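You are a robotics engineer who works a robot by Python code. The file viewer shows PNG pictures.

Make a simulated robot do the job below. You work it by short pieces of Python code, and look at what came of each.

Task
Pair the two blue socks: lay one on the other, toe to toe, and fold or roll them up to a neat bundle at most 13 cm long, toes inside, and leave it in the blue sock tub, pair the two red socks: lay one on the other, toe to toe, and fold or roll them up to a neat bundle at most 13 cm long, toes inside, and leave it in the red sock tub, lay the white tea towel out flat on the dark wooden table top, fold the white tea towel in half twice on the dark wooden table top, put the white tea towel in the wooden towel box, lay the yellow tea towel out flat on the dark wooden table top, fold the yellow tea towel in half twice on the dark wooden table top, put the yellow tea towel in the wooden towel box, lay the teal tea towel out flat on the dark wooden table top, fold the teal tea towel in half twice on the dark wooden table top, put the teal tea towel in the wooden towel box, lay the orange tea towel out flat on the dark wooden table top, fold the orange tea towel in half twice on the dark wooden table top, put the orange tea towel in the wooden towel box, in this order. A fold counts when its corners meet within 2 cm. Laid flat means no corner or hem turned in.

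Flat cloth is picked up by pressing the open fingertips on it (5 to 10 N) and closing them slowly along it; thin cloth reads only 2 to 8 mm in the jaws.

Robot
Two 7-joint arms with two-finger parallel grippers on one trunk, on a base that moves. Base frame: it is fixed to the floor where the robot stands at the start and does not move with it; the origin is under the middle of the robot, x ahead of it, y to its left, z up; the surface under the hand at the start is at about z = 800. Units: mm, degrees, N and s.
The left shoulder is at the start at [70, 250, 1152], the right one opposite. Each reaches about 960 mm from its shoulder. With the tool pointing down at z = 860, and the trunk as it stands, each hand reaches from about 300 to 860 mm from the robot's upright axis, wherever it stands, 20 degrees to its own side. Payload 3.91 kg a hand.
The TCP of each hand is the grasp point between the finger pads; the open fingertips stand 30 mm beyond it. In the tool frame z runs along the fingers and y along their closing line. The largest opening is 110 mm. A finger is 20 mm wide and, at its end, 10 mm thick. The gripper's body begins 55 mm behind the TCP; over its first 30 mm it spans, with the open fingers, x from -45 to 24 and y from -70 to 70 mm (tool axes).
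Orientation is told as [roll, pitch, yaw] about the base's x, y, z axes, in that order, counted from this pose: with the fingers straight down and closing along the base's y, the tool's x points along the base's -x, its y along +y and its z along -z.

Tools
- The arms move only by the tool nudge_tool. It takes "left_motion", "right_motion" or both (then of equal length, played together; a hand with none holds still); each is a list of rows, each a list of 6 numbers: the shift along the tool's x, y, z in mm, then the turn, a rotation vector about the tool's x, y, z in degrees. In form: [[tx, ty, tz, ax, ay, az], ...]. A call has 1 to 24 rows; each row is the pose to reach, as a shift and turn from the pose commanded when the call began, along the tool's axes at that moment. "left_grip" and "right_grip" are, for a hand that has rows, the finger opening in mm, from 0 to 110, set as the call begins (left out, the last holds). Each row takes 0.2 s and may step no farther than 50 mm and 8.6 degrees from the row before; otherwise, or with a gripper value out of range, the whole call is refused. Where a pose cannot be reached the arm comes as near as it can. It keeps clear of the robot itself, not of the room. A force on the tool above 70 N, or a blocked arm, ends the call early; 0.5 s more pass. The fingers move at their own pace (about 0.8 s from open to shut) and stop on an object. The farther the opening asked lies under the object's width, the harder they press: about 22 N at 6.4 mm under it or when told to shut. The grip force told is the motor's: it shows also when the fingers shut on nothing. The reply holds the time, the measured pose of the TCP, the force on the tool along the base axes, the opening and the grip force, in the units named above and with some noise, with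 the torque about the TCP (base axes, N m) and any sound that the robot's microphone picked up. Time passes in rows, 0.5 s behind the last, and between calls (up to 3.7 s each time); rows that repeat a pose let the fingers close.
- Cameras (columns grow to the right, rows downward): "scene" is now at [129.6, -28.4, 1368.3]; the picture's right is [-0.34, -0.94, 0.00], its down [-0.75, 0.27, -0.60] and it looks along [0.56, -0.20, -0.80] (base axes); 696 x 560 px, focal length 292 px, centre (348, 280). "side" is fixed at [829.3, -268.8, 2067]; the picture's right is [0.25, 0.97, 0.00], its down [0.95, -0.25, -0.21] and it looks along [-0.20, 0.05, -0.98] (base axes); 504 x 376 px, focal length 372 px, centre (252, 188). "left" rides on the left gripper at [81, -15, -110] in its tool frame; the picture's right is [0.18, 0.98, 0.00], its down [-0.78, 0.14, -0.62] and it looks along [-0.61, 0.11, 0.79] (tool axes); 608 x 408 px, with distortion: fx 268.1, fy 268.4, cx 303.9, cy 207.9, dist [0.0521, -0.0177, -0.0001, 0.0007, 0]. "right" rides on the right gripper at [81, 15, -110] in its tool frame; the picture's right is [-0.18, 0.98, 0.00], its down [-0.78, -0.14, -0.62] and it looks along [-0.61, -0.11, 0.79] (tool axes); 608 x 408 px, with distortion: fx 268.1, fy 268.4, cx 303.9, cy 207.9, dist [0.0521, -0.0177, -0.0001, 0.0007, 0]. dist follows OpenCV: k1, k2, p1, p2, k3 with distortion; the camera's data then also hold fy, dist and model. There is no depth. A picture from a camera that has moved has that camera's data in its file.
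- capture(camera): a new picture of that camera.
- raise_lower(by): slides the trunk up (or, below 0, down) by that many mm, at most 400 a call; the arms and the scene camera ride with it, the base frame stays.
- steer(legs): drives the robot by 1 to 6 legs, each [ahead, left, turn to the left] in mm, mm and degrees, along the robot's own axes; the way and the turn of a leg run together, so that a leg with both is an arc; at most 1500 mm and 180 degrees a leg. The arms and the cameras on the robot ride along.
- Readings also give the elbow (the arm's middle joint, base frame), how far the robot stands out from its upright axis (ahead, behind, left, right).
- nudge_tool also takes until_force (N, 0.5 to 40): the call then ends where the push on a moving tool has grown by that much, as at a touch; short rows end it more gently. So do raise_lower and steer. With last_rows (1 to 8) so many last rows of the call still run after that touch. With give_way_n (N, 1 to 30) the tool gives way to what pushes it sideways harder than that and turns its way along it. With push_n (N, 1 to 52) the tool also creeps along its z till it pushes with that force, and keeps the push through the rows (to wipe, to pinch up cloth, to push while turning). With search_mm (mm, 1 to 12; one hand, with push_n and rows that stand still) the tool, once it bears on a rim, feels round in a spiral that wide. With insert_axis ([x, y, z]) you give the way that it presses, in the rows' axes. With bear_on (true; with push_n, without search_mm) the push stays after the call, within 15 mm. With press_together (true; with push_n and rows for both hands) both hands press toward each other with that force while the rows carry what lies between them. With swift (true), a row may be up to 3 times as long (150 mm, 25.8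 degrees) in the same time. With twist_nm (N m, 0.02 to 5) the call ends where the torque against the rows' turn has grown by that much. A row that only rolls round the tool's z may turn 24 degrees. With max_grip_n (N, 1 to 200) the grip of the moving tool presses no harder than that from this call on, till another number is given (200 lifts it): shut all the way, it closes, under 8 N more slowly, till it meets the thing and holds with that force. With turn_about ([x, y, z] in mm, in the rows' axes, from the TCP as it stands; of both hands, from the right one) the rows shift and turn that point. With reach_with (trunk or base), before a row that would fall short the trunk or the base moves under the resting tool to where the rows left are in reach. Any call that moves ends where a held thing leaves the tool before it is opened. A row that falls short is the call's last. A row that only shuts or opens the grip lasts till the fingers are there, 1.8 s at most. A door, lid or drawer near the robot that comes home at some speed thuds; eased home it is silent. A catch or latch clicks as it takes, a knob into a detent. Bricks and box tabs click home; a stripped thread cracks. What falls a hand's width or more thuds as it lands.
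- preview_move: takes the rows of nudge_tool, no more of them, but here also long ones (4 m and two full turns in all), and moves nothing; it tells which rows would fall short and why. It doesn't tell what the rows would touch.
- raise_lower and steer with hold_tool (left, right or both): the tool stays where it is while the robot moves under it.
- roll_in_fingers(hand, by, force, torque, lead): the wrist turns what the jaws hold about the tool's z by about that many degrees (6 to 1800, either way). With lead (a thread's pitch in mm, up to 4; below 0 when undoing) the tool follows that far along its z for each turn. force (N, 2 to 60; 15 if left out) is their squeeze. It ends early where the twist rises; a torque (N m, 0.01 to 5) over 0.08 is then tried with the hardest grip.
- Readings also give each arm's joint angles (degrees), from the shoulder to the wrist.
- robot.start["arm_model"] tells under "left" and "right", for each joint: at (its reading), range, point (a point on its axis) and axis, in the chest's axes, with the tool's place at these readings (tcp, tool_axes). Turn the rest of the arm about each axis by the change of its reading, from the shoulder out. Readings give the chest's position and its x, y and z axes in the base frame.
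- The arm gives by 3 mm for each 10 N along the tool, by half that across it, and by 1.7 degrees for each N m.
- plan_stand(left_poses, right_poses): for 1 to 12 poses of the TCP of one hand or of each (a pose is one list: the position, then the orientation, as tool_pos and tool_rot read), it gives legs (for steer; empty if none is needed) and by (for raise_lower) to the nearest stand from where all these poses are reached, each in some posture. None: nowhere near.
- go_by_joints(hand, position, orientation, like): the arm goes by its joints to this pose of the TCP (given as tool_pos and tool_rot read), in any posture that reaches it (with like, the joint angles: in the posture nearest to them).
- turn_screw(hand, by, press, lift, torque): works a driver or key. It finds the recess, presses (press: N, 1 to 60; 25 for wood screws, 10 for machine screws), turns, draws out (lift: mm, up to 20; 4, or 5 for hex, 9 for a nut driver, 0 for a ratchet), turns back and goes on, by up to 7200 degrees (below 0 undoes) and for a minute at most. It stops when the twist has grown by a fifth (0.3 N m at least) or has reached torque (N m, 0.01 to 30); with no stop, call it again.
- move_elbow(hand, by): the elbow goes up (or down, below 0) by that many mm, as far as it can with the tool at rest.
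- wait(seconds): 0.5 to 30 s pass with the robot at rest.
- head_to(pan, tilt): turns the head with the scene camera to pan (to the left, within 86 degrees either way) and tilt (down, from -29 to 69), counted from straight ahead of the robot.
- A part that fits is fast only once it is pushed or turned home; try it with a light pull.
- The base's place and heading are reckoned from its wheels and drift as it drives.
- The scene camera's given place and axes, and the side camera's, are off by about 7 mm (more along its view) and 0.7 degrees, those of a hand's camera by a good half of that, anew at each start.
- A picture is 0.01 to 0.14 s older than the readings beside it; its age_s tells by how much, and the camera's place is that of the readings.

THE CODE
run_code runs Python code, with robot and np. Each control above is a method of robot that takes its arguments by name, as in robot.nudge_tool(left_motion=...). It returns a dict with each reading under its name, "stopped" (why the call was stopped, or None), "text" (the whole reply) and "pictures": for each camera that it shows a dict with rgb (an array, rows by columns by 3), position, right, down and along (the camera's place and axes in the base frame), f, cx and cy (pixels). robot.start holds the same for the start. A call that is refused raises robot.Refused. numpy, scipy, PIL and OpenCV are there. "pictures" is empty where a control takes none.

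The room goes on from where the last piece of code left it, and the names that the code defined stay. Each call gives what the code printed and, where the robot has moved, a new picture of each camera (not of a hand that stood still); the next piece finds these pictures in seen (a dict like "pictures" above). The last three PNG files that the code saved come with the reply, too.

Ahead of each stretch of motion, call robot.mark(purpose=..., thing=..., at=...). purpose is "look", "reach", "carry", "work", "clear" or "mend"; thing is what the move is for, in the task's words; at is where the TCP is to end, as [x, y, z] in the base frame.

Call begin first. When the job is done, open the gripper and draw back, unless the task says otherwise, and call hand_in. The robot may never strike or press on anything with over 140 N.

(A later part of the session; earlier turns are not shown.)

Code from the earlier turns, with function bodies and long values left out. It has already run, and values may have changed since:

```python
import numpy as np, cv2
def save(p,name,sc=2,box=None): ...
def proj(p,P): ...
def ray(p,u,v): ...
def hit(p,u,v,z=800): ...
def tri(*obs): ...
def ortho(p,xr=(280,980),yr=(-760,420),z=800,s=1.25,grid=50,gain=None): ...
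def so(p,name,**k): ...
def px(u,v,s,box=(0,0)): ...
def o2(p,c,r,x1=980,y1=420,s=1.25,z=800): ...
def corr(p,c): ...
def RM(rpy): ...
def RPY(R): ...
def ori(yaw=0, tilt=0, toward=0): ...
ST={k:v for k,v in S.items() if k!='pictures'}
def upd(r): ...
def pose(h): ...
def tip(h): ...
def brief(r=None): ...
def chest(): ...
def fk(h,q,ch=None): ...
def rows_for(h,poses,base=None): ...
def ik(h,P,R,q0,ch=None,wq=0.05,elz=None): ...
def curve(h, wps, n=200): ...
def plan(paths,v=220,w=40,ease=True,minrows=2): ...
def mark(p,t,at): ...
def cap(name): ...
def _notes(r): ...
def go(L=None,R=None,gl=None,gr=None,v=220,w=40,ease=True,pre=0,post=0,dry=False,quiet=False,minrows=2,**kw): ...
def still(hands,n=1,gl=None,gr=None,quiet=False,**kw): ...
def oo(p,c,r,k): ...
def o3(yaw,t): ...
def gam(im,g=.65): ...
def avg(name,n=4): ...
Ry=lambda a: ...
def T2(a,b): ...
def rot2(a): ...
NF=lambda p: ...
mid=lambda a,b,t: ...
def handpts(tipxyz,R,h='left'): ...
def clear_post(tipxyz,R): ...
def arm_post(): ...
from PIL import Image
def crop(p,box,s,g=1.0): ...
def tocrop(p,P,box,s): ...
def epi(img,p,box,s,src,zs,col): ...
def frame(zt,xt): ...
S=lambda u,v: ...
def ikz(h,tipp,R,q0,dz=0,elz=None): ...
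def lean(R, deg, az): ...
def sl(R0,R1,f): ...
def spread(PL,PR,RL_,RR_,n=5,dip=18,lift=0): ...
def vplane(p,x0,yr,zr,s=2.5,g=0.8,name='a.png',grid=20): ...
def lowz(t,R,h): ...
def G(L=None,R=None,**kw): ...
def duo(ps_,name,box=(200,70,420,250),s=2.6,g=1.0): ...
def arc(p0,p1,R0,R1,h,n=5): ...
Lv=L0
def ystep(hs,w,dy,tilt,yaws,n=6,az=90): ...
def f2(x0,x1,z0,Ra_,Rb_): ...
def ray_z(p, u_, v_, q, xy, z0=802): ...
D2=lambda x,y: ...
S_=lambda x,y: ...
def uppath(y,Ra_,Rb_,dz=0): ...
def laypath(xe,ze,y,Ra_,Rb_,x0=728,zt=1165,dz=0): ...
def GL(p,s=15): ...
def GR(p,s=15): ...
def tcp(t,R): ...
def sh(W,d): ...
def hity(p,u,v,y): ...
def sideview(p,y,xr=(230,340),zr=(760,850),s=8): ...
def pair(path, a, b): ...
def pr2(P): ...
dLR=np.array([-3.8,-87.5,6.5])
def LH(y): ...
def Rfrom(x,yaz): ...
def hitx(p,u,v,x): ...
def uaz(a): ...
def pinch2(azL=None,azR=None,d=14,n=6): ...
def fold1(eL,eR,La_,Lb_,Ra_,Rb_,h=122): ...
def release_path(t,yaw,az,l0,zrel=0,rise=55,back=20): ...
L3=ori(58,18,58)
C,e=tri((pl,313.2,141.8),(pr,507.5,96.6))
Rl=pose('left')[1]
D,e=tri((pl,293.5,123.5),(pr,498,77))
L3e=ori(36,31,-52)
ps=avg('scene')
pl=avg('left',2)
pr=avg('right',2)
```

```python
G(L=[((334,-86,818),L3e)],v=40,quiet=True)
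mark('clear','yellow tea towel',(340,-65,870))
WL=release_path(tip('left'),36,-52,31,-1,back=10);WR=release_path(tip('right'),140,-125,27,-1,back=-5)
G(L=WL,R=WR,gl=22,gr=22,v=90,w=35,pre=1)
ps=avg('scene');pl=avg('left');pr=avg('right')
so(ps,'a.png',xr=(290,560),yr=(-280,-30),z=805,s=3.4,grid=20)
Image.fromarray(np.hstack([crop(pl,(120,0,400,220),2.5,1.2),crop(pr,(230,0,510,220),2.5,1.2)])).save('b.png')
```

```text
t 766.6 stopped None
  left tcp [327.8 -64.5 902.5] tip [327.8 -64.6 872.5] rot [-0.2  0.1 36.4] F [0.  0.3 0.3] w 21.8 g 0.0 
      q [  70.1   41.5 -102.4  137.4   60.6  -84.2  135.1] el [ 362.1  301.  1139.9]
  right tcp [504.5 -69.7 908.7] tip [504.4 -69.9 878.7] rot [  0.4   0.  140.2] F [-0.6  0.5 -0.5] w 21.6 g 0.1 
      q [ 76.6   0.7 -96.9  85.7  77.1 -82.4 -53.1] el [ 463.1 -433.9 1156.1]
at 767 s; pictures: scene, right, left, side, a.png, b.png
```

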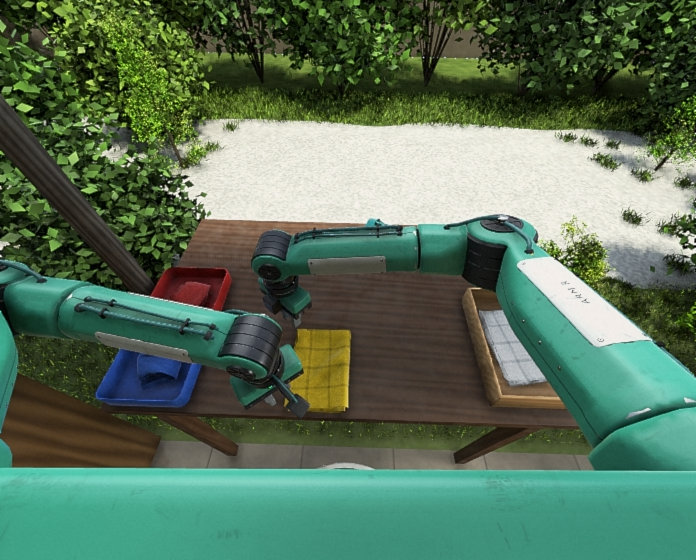

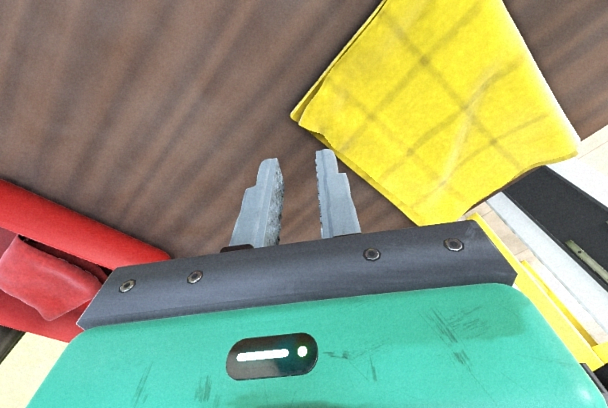

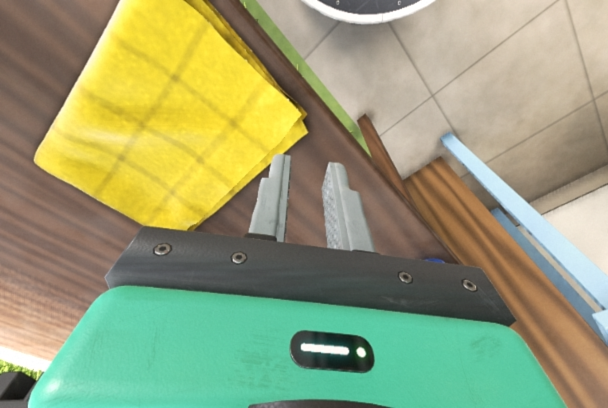

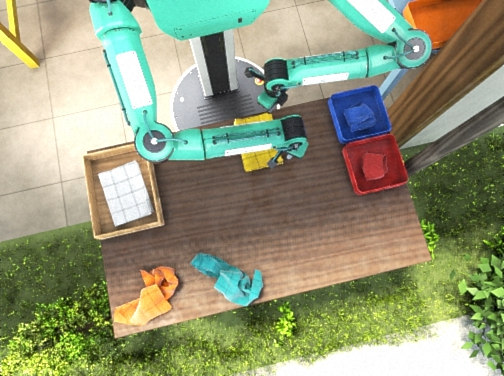

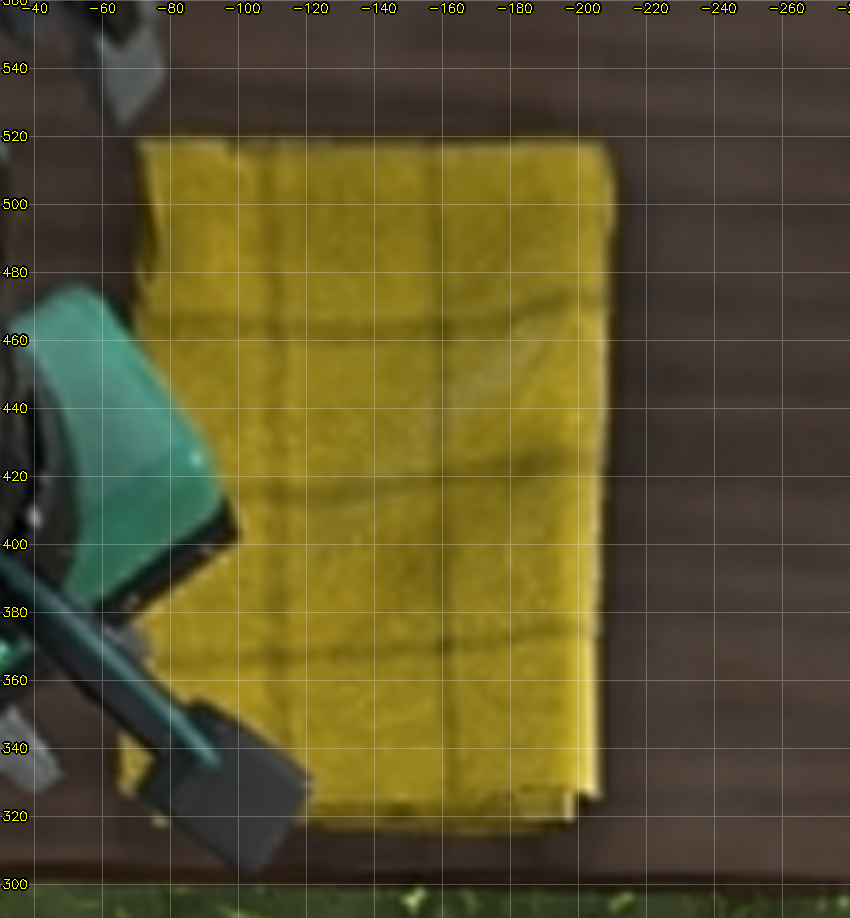

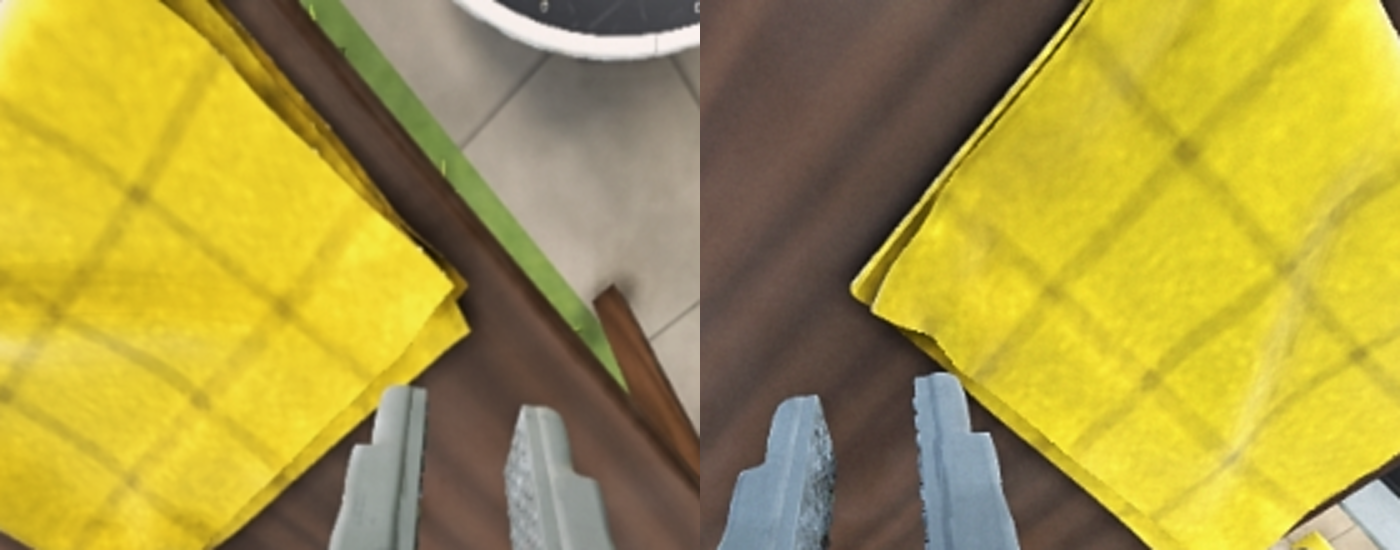

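```python
so(pl,'a.png',xr=(295,375),yr=(-220,-45),z=802,s=7,grid=10,gain=1.8)
Image.fromarray(crop(pl,(280,90,330,150),14,2.2)).save('b.png')
```

```text
at 767 s; pictures: a.png, b.png
```

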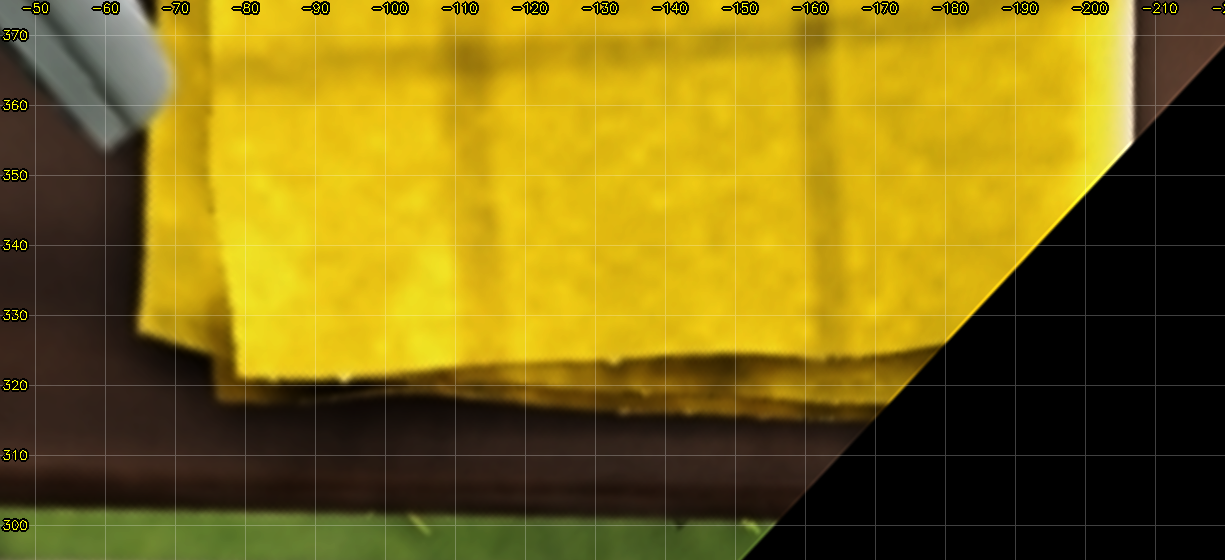

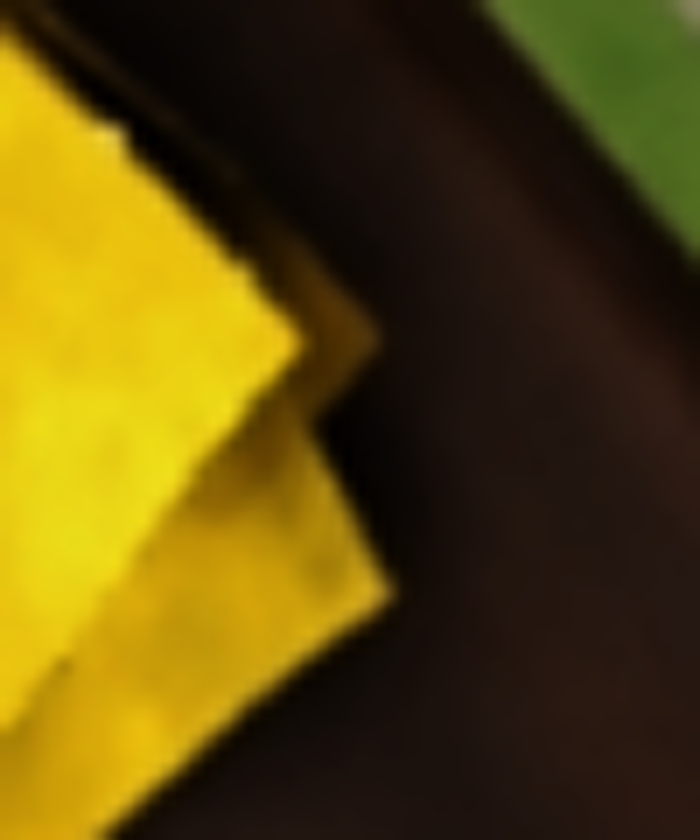

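```python
def slide_to_edge(name,xp,yc,dx,w=80):
    mark('reach',name,(xp,yc,803))
    a=tip('left')
    G(L=[((a+[xp,yc,868])/2+[0,0,4],ori(16)),((xp,yc,845),Lv),((xp,yc,806),Lv)],
      R=[((500,yc-70,895),ori(122)),((465,yc-170,895),lean(ori(102,8,90),8,0)),((400,yc-205,880),GR(22))],gl=w,gr=62,v=200,w=45,quiet=True)
    still(['left'],3,push_n=6,quiet=True); print(tip('left'),ST['left_wrist_force'])
    mark('carry',name,(xp-dx,yc,803))
    t=tip('left')
    go(L=[((xp-dx-2,yc,t[2]),Lv)],v=60,push_n=6)
slide_to_edge('yellow tea towel',361,-136,46)
pl=avg('left')
so(pl,'a.png',xr=(240,400),yr=(-240,-30),z=800,s=5,grid=20)
```

```text
[ 360.5 -136.5  803.2] [0.8, 0.0, 4.5]
t 771.9 stopped None
  left tcp [ 314.4 -136.1  832.8] tip [ 314.3 -136.1  802.8] rot [ 0.   0.1 -0.1] F [ 2.5 -0.3  5.3] w 80.1 g 0.1 
      q [  67.2   26.9 -110.8  127.4   54.3  -79.6  107.2] el [ 403.9  214.9 1102. ]
  right tcp [ 388.  -349.1  906.2] tip [ 398.9 -341.2  879.4] rot [-22.9 -14.2  95.7] F [-0.2  0.6  0.4] w 61.6 g 0.0 
      q [ 61.6  54.5 -98.  140.1  32.4 -68.5   1.9] el [ 293.  -764.1 1130. ]
at 772 s; pictures: scene, right, left, side, a.png
```

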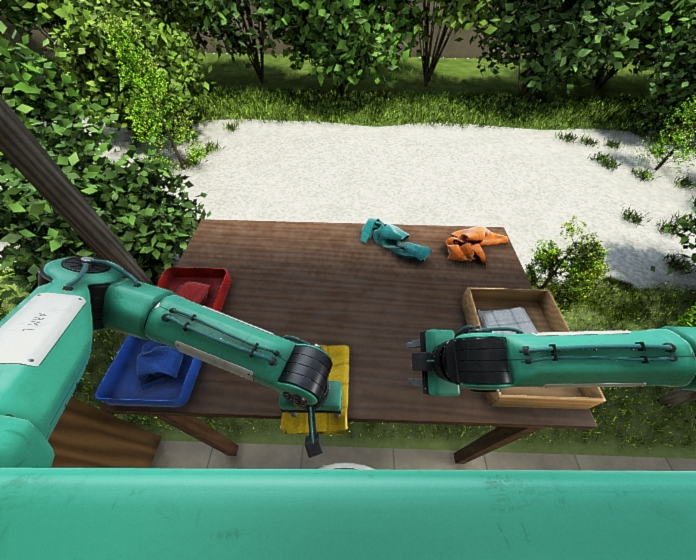

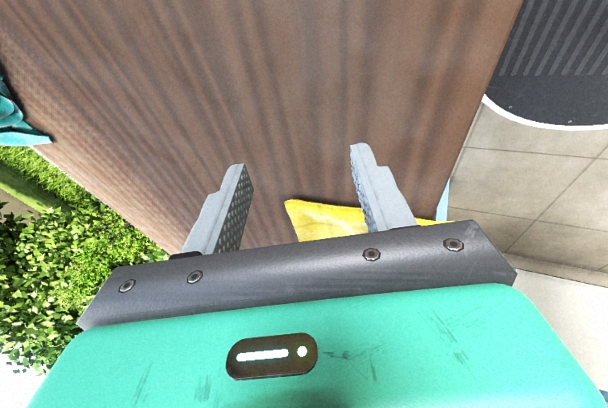

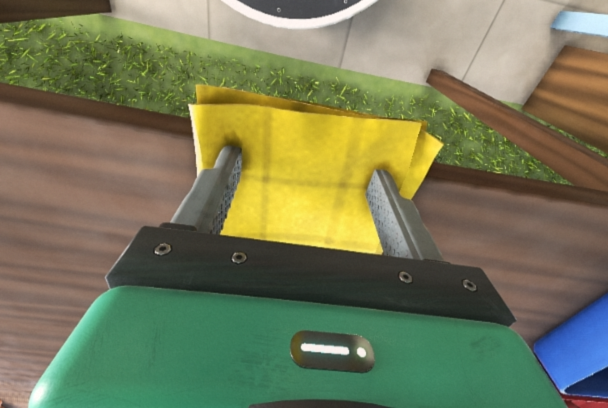

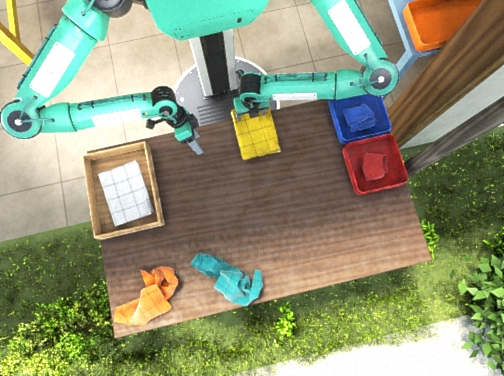

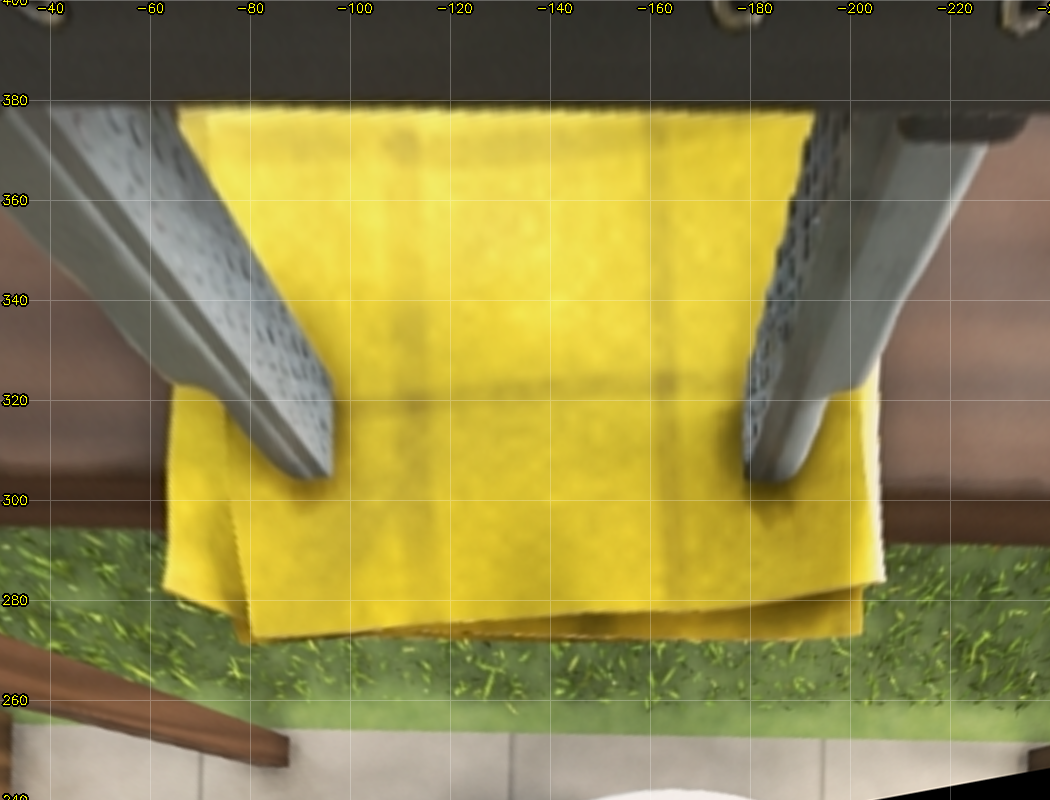

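```python
def to_edge(name,yL,yR):
    t=tip('left')
    go(L=[(t+[0,0,12],Lv),(t+[0,0,45],Lv)],v=110,ease=False,quiet=True)
    mark('reach',name,(262,yL,770))
    upd(robot.steer(legs=[[-100,0,0]]));print(ST['robot x, y, heading'],ST['stopped'])
    a,b=tip('left'),tip('right')
    WL=[((a[0]+25,(a[1]+yL)/2+4,848),sl(Lv,GL(80),.42)),((255,yL+4,826),sl(Lv,GL(80),.8)),((262,yL+1,800),GL(83))]
    WR=[((b[0]-10,(b[1]*2+yR)/3,858),GR(40)),((264,yR-28,830),GR(66)),((259,yR-1,807),GR(83))]
    G(L=WL,R=WR,gl=66,gr=66,v=150,w=48)
to_edge('yellow tea towel',-97,-184)
ps=avg('scene');pl=avg('left',2);pr=avg('right',2)
Image.fromarray(np.hstack([crop(pl,(190,20,420,260),3,0.7),crop(pr,(190,20,420,260),3,.8)])).save('a.png')
Image.fromarray(np.hstack([sideview(pl,-70,xr=(260,340),s=7),sideview(pr,-204,xr=(260,340),s=7)])).save('b.png')
so(ps,'c.png',xr=(230,500),yr=(-260,-20),z=802,s=3.2,grid=20)
```

```text
[-93.8, -202.7, 0.4] None
Traceback (most recent call last):
  File "code283", line 10, in <module>
    to_edge('yellow tea towel',-97,-184)
    ~~~~~~~^^^^^^^^^^^^^^^^^^^^^^^^^^^^^
  File "code283", line 9, in to_edge
    G(L=WL,R=WR,gl=66,gr=66,v=150,w=48)
    ~^^^^^^^^^^^^^^^^^^^^^^^^^^^^^^^^^^
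  File "code121", line 6, in G
    if 'every row' not in r['text']: raise RuntimeError(r['text'][:700])
                                     ^^^^^^^^^^^^^^^^^^^^^^^^^^^^^^^^^^^
RuntimeError: left hand would fall short: row 11, 12, 13, 14, 15, 16, 17 (row 11: joint 3, 6 at its end (1 is at the shoulder); short by 6.0 mm and 6.0 degrees; another posture of the arm reaches the last pose; with reach_with the robot looks for a place from which the rows are in reach)
at 775 s; pictures: scene, right, left, side
```

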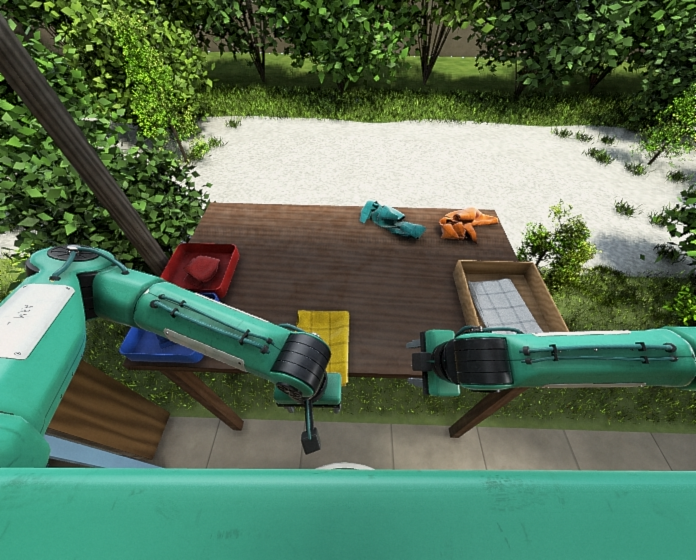

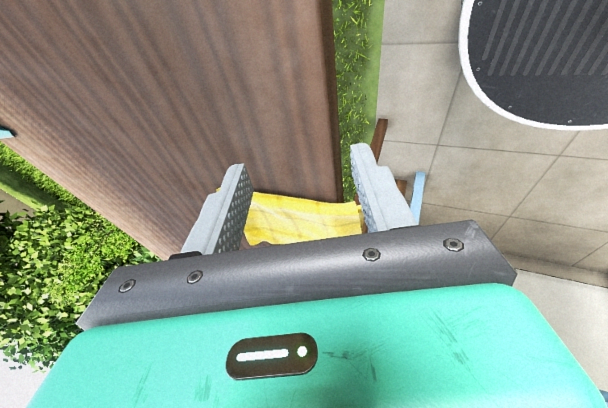

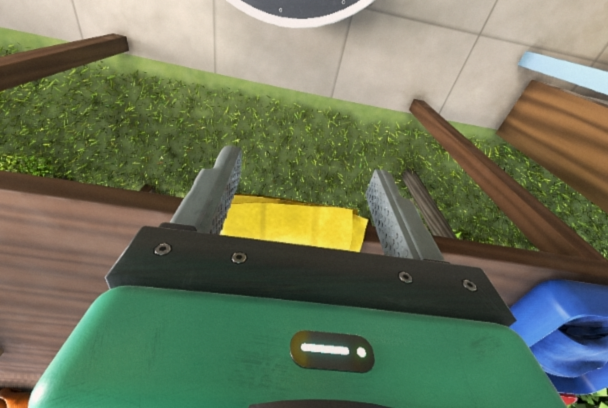

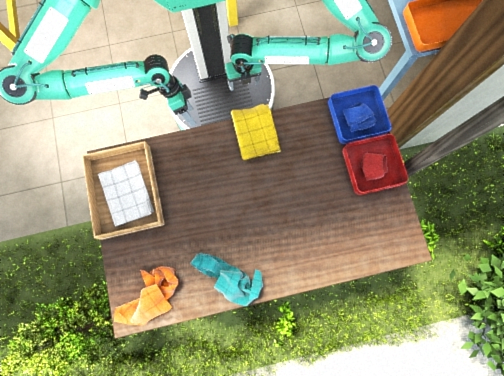

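```python
yL,yR=-97,-184
a,b=tip('left'),tip('right');brief()
for p in (55,65,72):
    WL=[((a[0]+25,(a[1]+yL)/2+4,848),sl(Lv,GL(p),.45)),((255,yL+4,826),sl(Lv,GL(p),.82)),((262,yL+1,800),GL(p))]
    WR=[((b[0]-10,(b[1]*2+yR)/3,858),GR(38)),((264,yR-28,830),GR(p-10)),((259,yR-1,807),GR(p))]
    go(L=WL,R=WR,v=150,w=48,dry=True)
    go(L=WL+[((275,yL,800),GL(80)),((306,yL,800),GL(85))],R=WR+[((272,yR,807),GR(80)),((303,yR,807),GR(85))],v=150,w=48,dry=True)
```

```text
t 774.6 stopped None
  left tcp [ 211.2 -136.2  876.8] tip [ 211.2 -136.3  846.8] rot [-0.1  0.   0.1] F [-0.1  0.   0.3] w 80.3 g 0.0 
      q [  70.1   27.5 -107.2  131.8   59.   -83.1  108.7] el [ 309.9  217.  1120.9]
  right tcp [ 286.4 -349.7  906.9] tip [ 297.4 -341.8  880.1] rot [-23.  -14.2  95.7] F [-0.3  0.4  0. ] w 61.6 g 0.1 
      q [ 61.6  54.5 -98.  140.1  32.3 -68.5   2. ] el [ 192.9 -764.9 1130. ]
15 rows; every row is in reach
19 rows; every row is in reach
15 rows; every row is in reach
18 rows; every row is in reach
16 rows; left hand would fall short: row 12 (row 12: joint 3, 6 at its end (1 is at the shoulder); short by 5.0 mm and 5.0 degrees; another posture of the arm reaches the last pose; with reach_with the robot looks for a place from which the rows are in reach)
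18 rows; every row is in reach
at 775 s; pictures: scene, side
```

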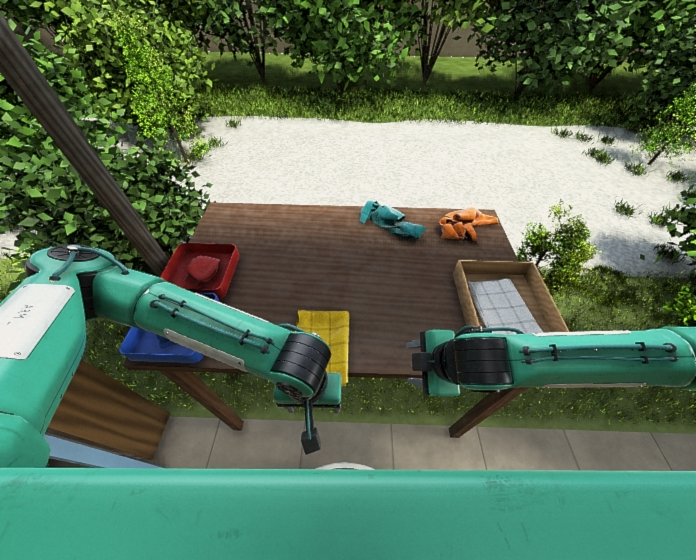

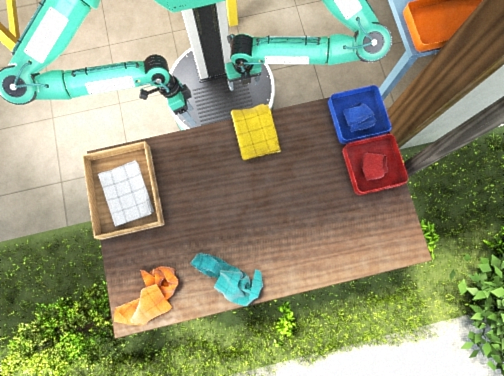

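```python
def edge_pre(yL,yR,p=63):
    a,b=tip('left'),tip('right')
    WL=[((a[0]+25,(a[1]+yL)/2+4,848),sl(Lv,GL(p),.45)),((252,yL+4,826),sl(Lv,GL(p),.82)),((258,yL+1,802),GL(p)),((270,yL,799),GL(78))]
    WR=[((b[0]-10,(b[1]*2+yR)/3,858),GR(38)),((262,yR-28,830),GR(p-10)),((256,yR-4,809),GR(p+4)),((267,yR,806),GR(78))]
    G(L=WL,R=WR,gl=66,gr=66,v=150,w=48)
edge_pre(-97,-184)
ps=avg('scene');pl=avg('left',2);pr=avg('right',2)
Image.fromarray(np.hstack([crop(pl,(190,20,420,260),3,0.7),crop(pr,(190,20,420,260),3,.8)])).save('a.png')
Image.fromarray(np.hstack([sideview(pl,-70,xr=(260,340),s=7),sideview(pr,-204,xr=(260,340),s=7)])).save('b.png')
so(ps,'c.png',xr=(230,500),yr=(-260,-20),z=802,s=3.2,grid=20)
```

```text
t 779.0 stopped None
  left tcp [243.5 -88.9 804.8] tip [271.8 -96.7 798.8] rot [  78.4   -3.3 -104.7] F [0.5 0.8 0.2] w 66.3 g 0.0 
      q [  56.1   24.5 -144.5  119.   -47.7 -106.6   36.9] el [ 267.   205.  1031.9]
  right tcp [ 240.2 -191.5  811.1] tip [ 268.5 -183.7  805.1] rot [-78.4  -3.1 104.8] F [ 0.2 -0.2  1. ] w 65.5 g 0.0 
      q [  37.    20.3 -117.8  112.7  -52.8  -95.8   16. ] el [ 197.2 -572.9  940.8]
at 779 s; pictures: scene, right, left, side, a.png, b.png, c.png
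```

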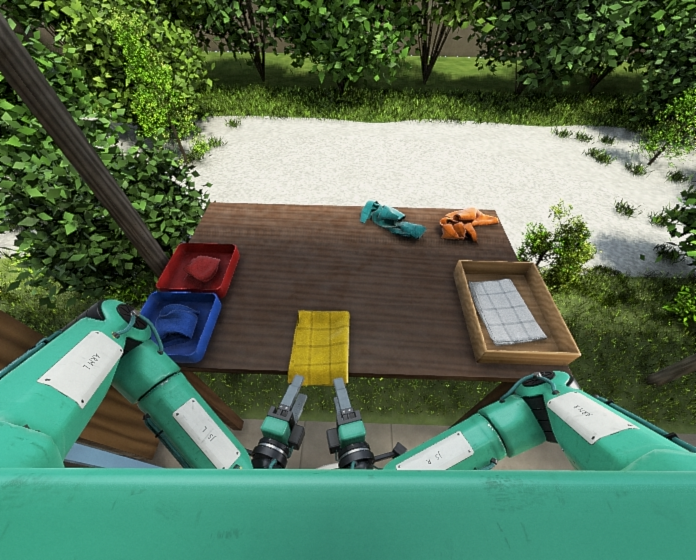

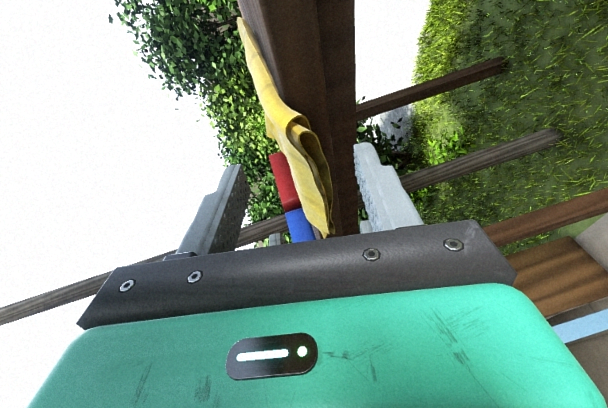

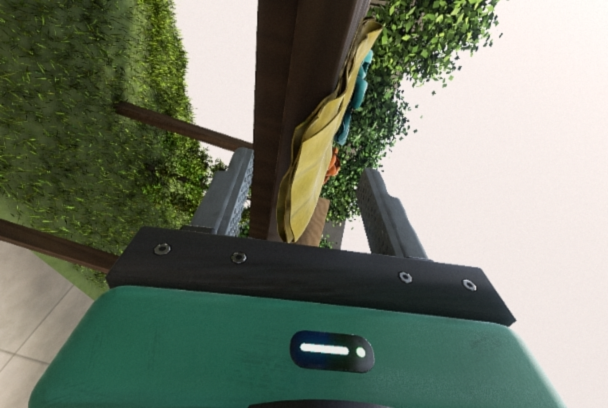

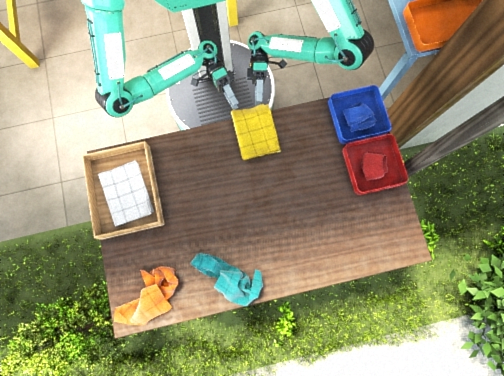

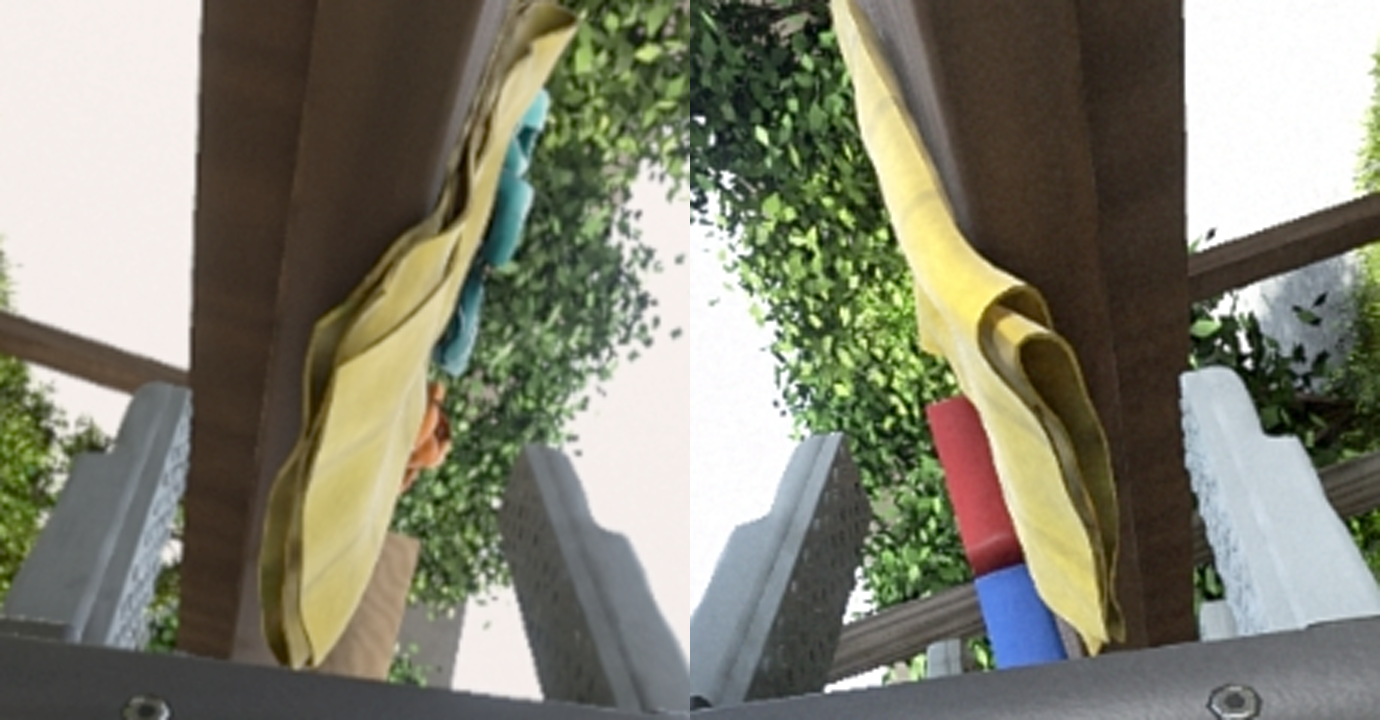

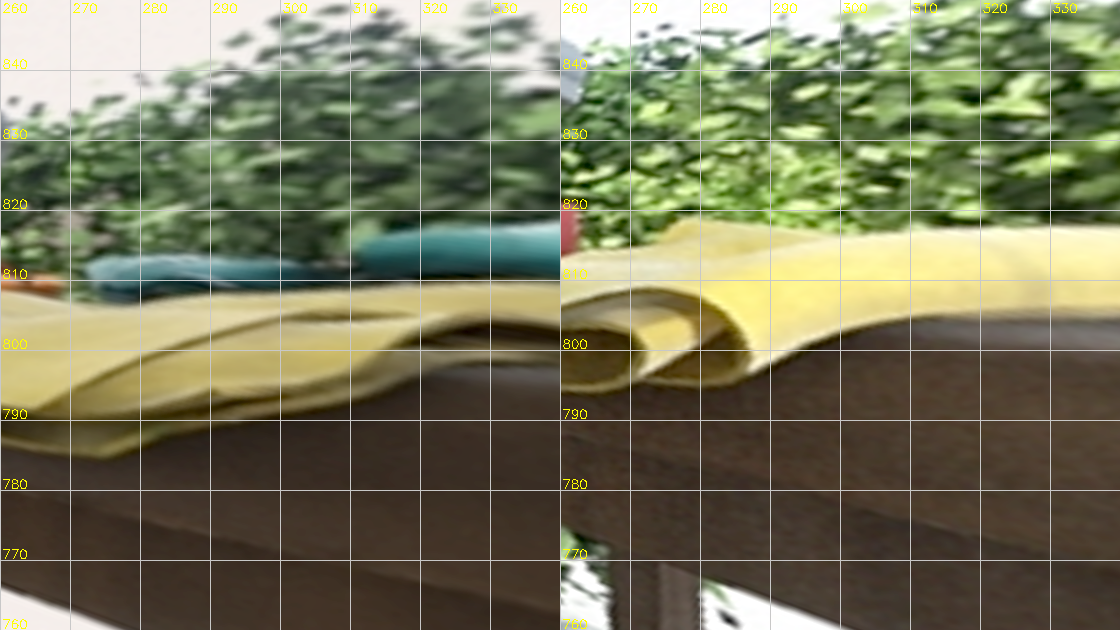

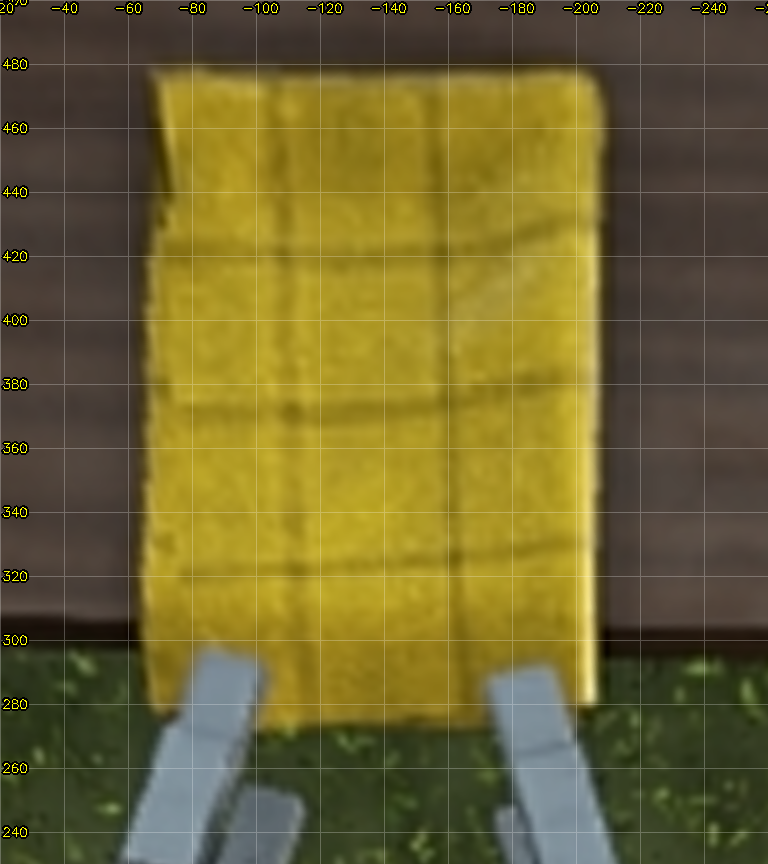

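```python
mark('reach','yellow tea towel',(303,-97,770))
G(L=[((303,-97,800.5),GL(85))],R=[((299.5,-184,807.5),GR(85))],gl=48,gr=48,v=70,quiet=True)
still(['left','right'],3,gl=0,gr=0)
ps=avg('scene');pl=avg('left',2);pr=avg('right',2)
Image.fromarray(np.hstack([crop(pl,(190,20,420,260),3,0.7),crop(pr,(190,20,420,260),3,.8)])).save('a.png')
so(ps,'c.png',xr=(230,500),yr=(-260,-20),z=803,s=3.2,grid=20)
```

```text
t 781.4 stopped None
  left tcp [274.3 -89.5 803.2] tip [303.2 -97.2 800.6] rot [  85.1   -1.3 -104.9] F [1.1 1.1 2.6] w 4.4 g 22.0 
      q [  53.1   28.1 -138.1  113.9  -55.  -102.3   33.5] el [ 248.   226.  1022.1]
  right tcp [ 270.1 -192.   810.6] tip [ 299.  -184.2  808.1] rot [-85.2  -1.2 105. ] F [ 0.2 -0.2  1.3] w 4.4 g 22.2 
      q [  39.    19.9 -118.1  108.1  -57.1  -95.2   17.8] el [ 207.9 -571.   947.1]
at 781 s; pictures: scene, right, left, side, a.png, c.png
```

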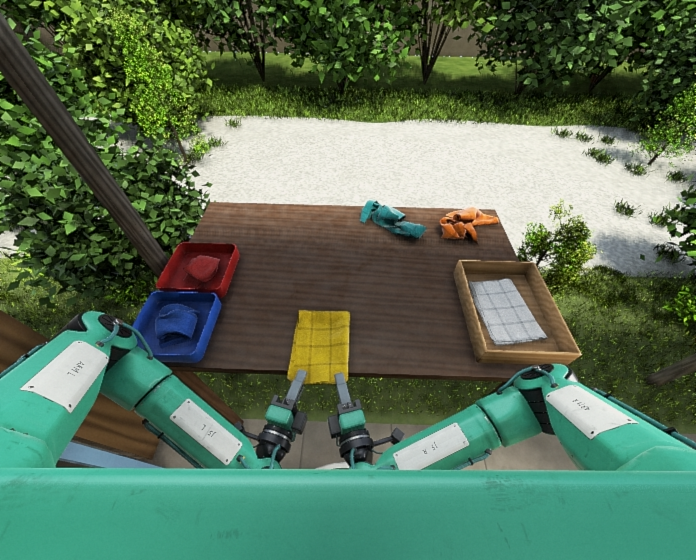

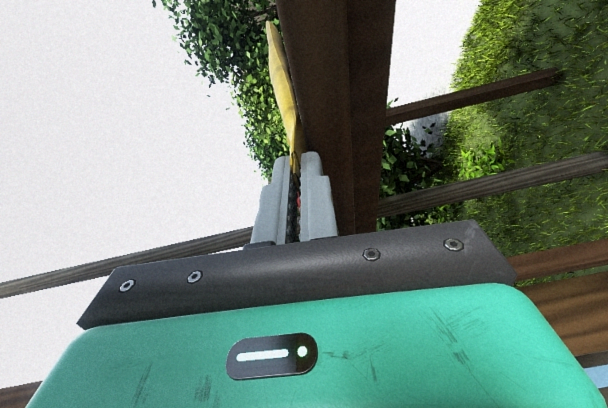

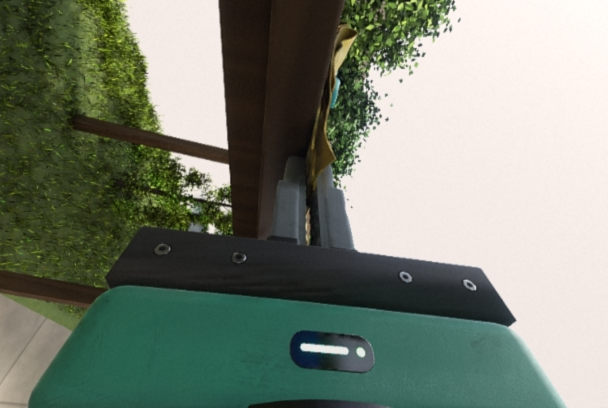

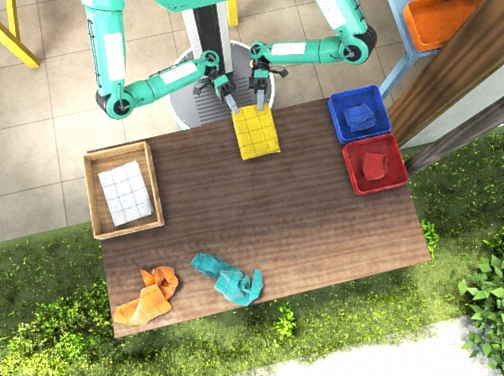

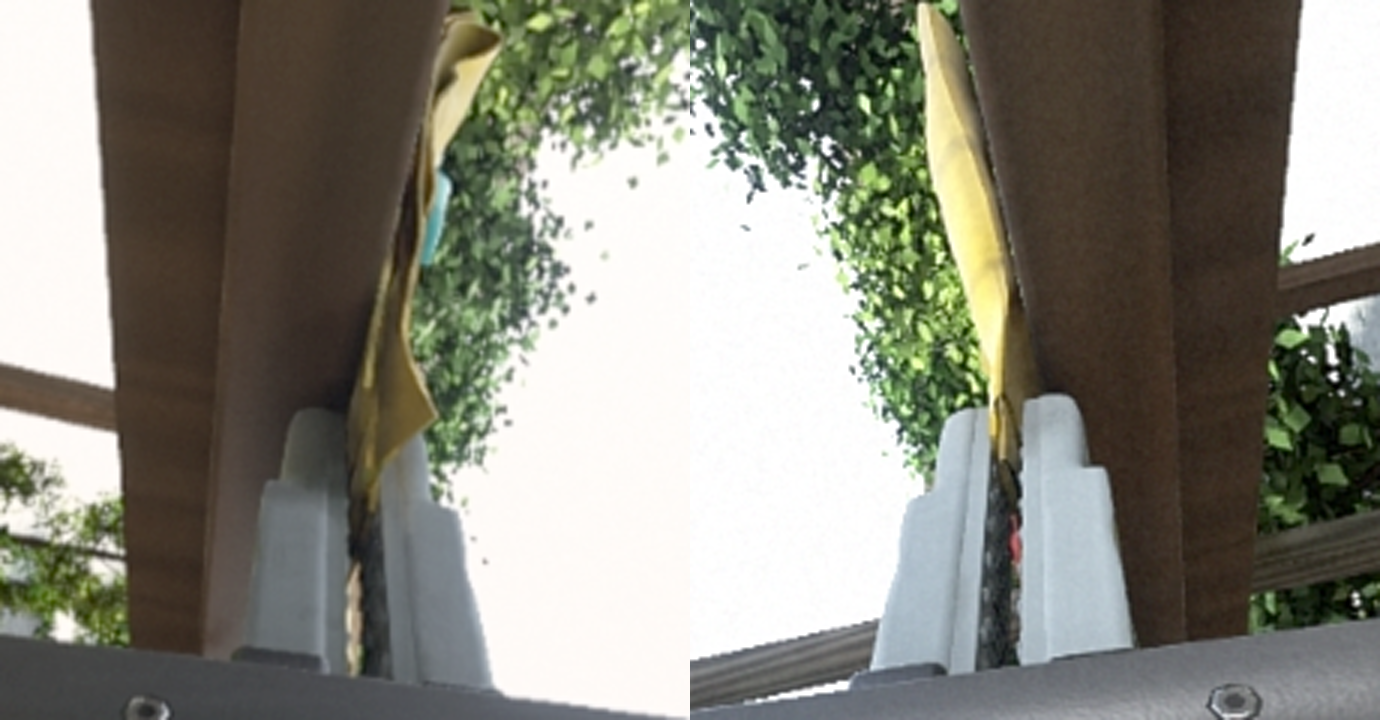

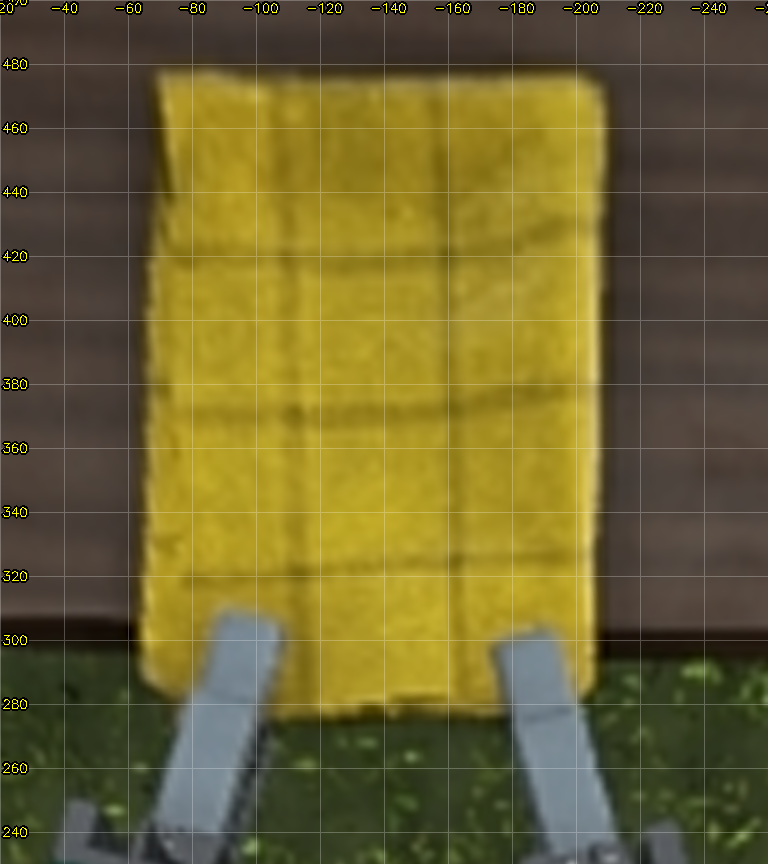

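```python
def carry_up(name,yb,by):
    global dLR
    a,b=tip('left'),tip('right'); dLR=b-a; print(dLR)
    WL,WR=pair([(-1,0,24,79),(35,0,95,55),(92,-8,172,27),(150,-60,268,8)],a,b)
    mark('carry',name,(425,yb,840))
    G(L=WL,R=WR,v=150,w=40,quiet=True)
    upd(robot.steer(legs=[[0,by-ST['robot x, y, heading'][1],0]]));print(ST['robot x, y, heading'],ST['stopped']);brief()
yb=-586
carry_up('yellow tea towel',yb,-425)
ps=avg('scene',2)
so(ps,'b.png',xr=(290,680),yr=(-800,-450),z=812,s=2.4,grid=20)
```

```text
[ -4.2 -87.    7.5]
[-94.4, -420.3, 0.4] None
t 786.8 stopped None
  left tcp [ 451.2 -371.2 1097. ] tip [ 455.2 -378.8 1068.3] rot [  8.2 -14.6 -92.1] F [-0.2 -0.5  0.1] w 4.4 g 21.6 
      q [ 97.1  33.2 -93.7 110.3  91.2 -71.9 -14. ] el [ 313.1   33.1 1292.1]
  right tcp [ 448.4 -472.5 1103.6] tip [ 452.5 -464.7 1074.9] rot [ -8.4 -14.8  92.3] F [-0.1  1.1 -0.2] w 4.4 g 21.9 
      q [ 68.9  27.8 -58.4 111.5  74.6 -99.5 -16. ] el [ 319.8 -841.  1129. ]
at 787 s; pictures: scene, right, left, side, b.png
```

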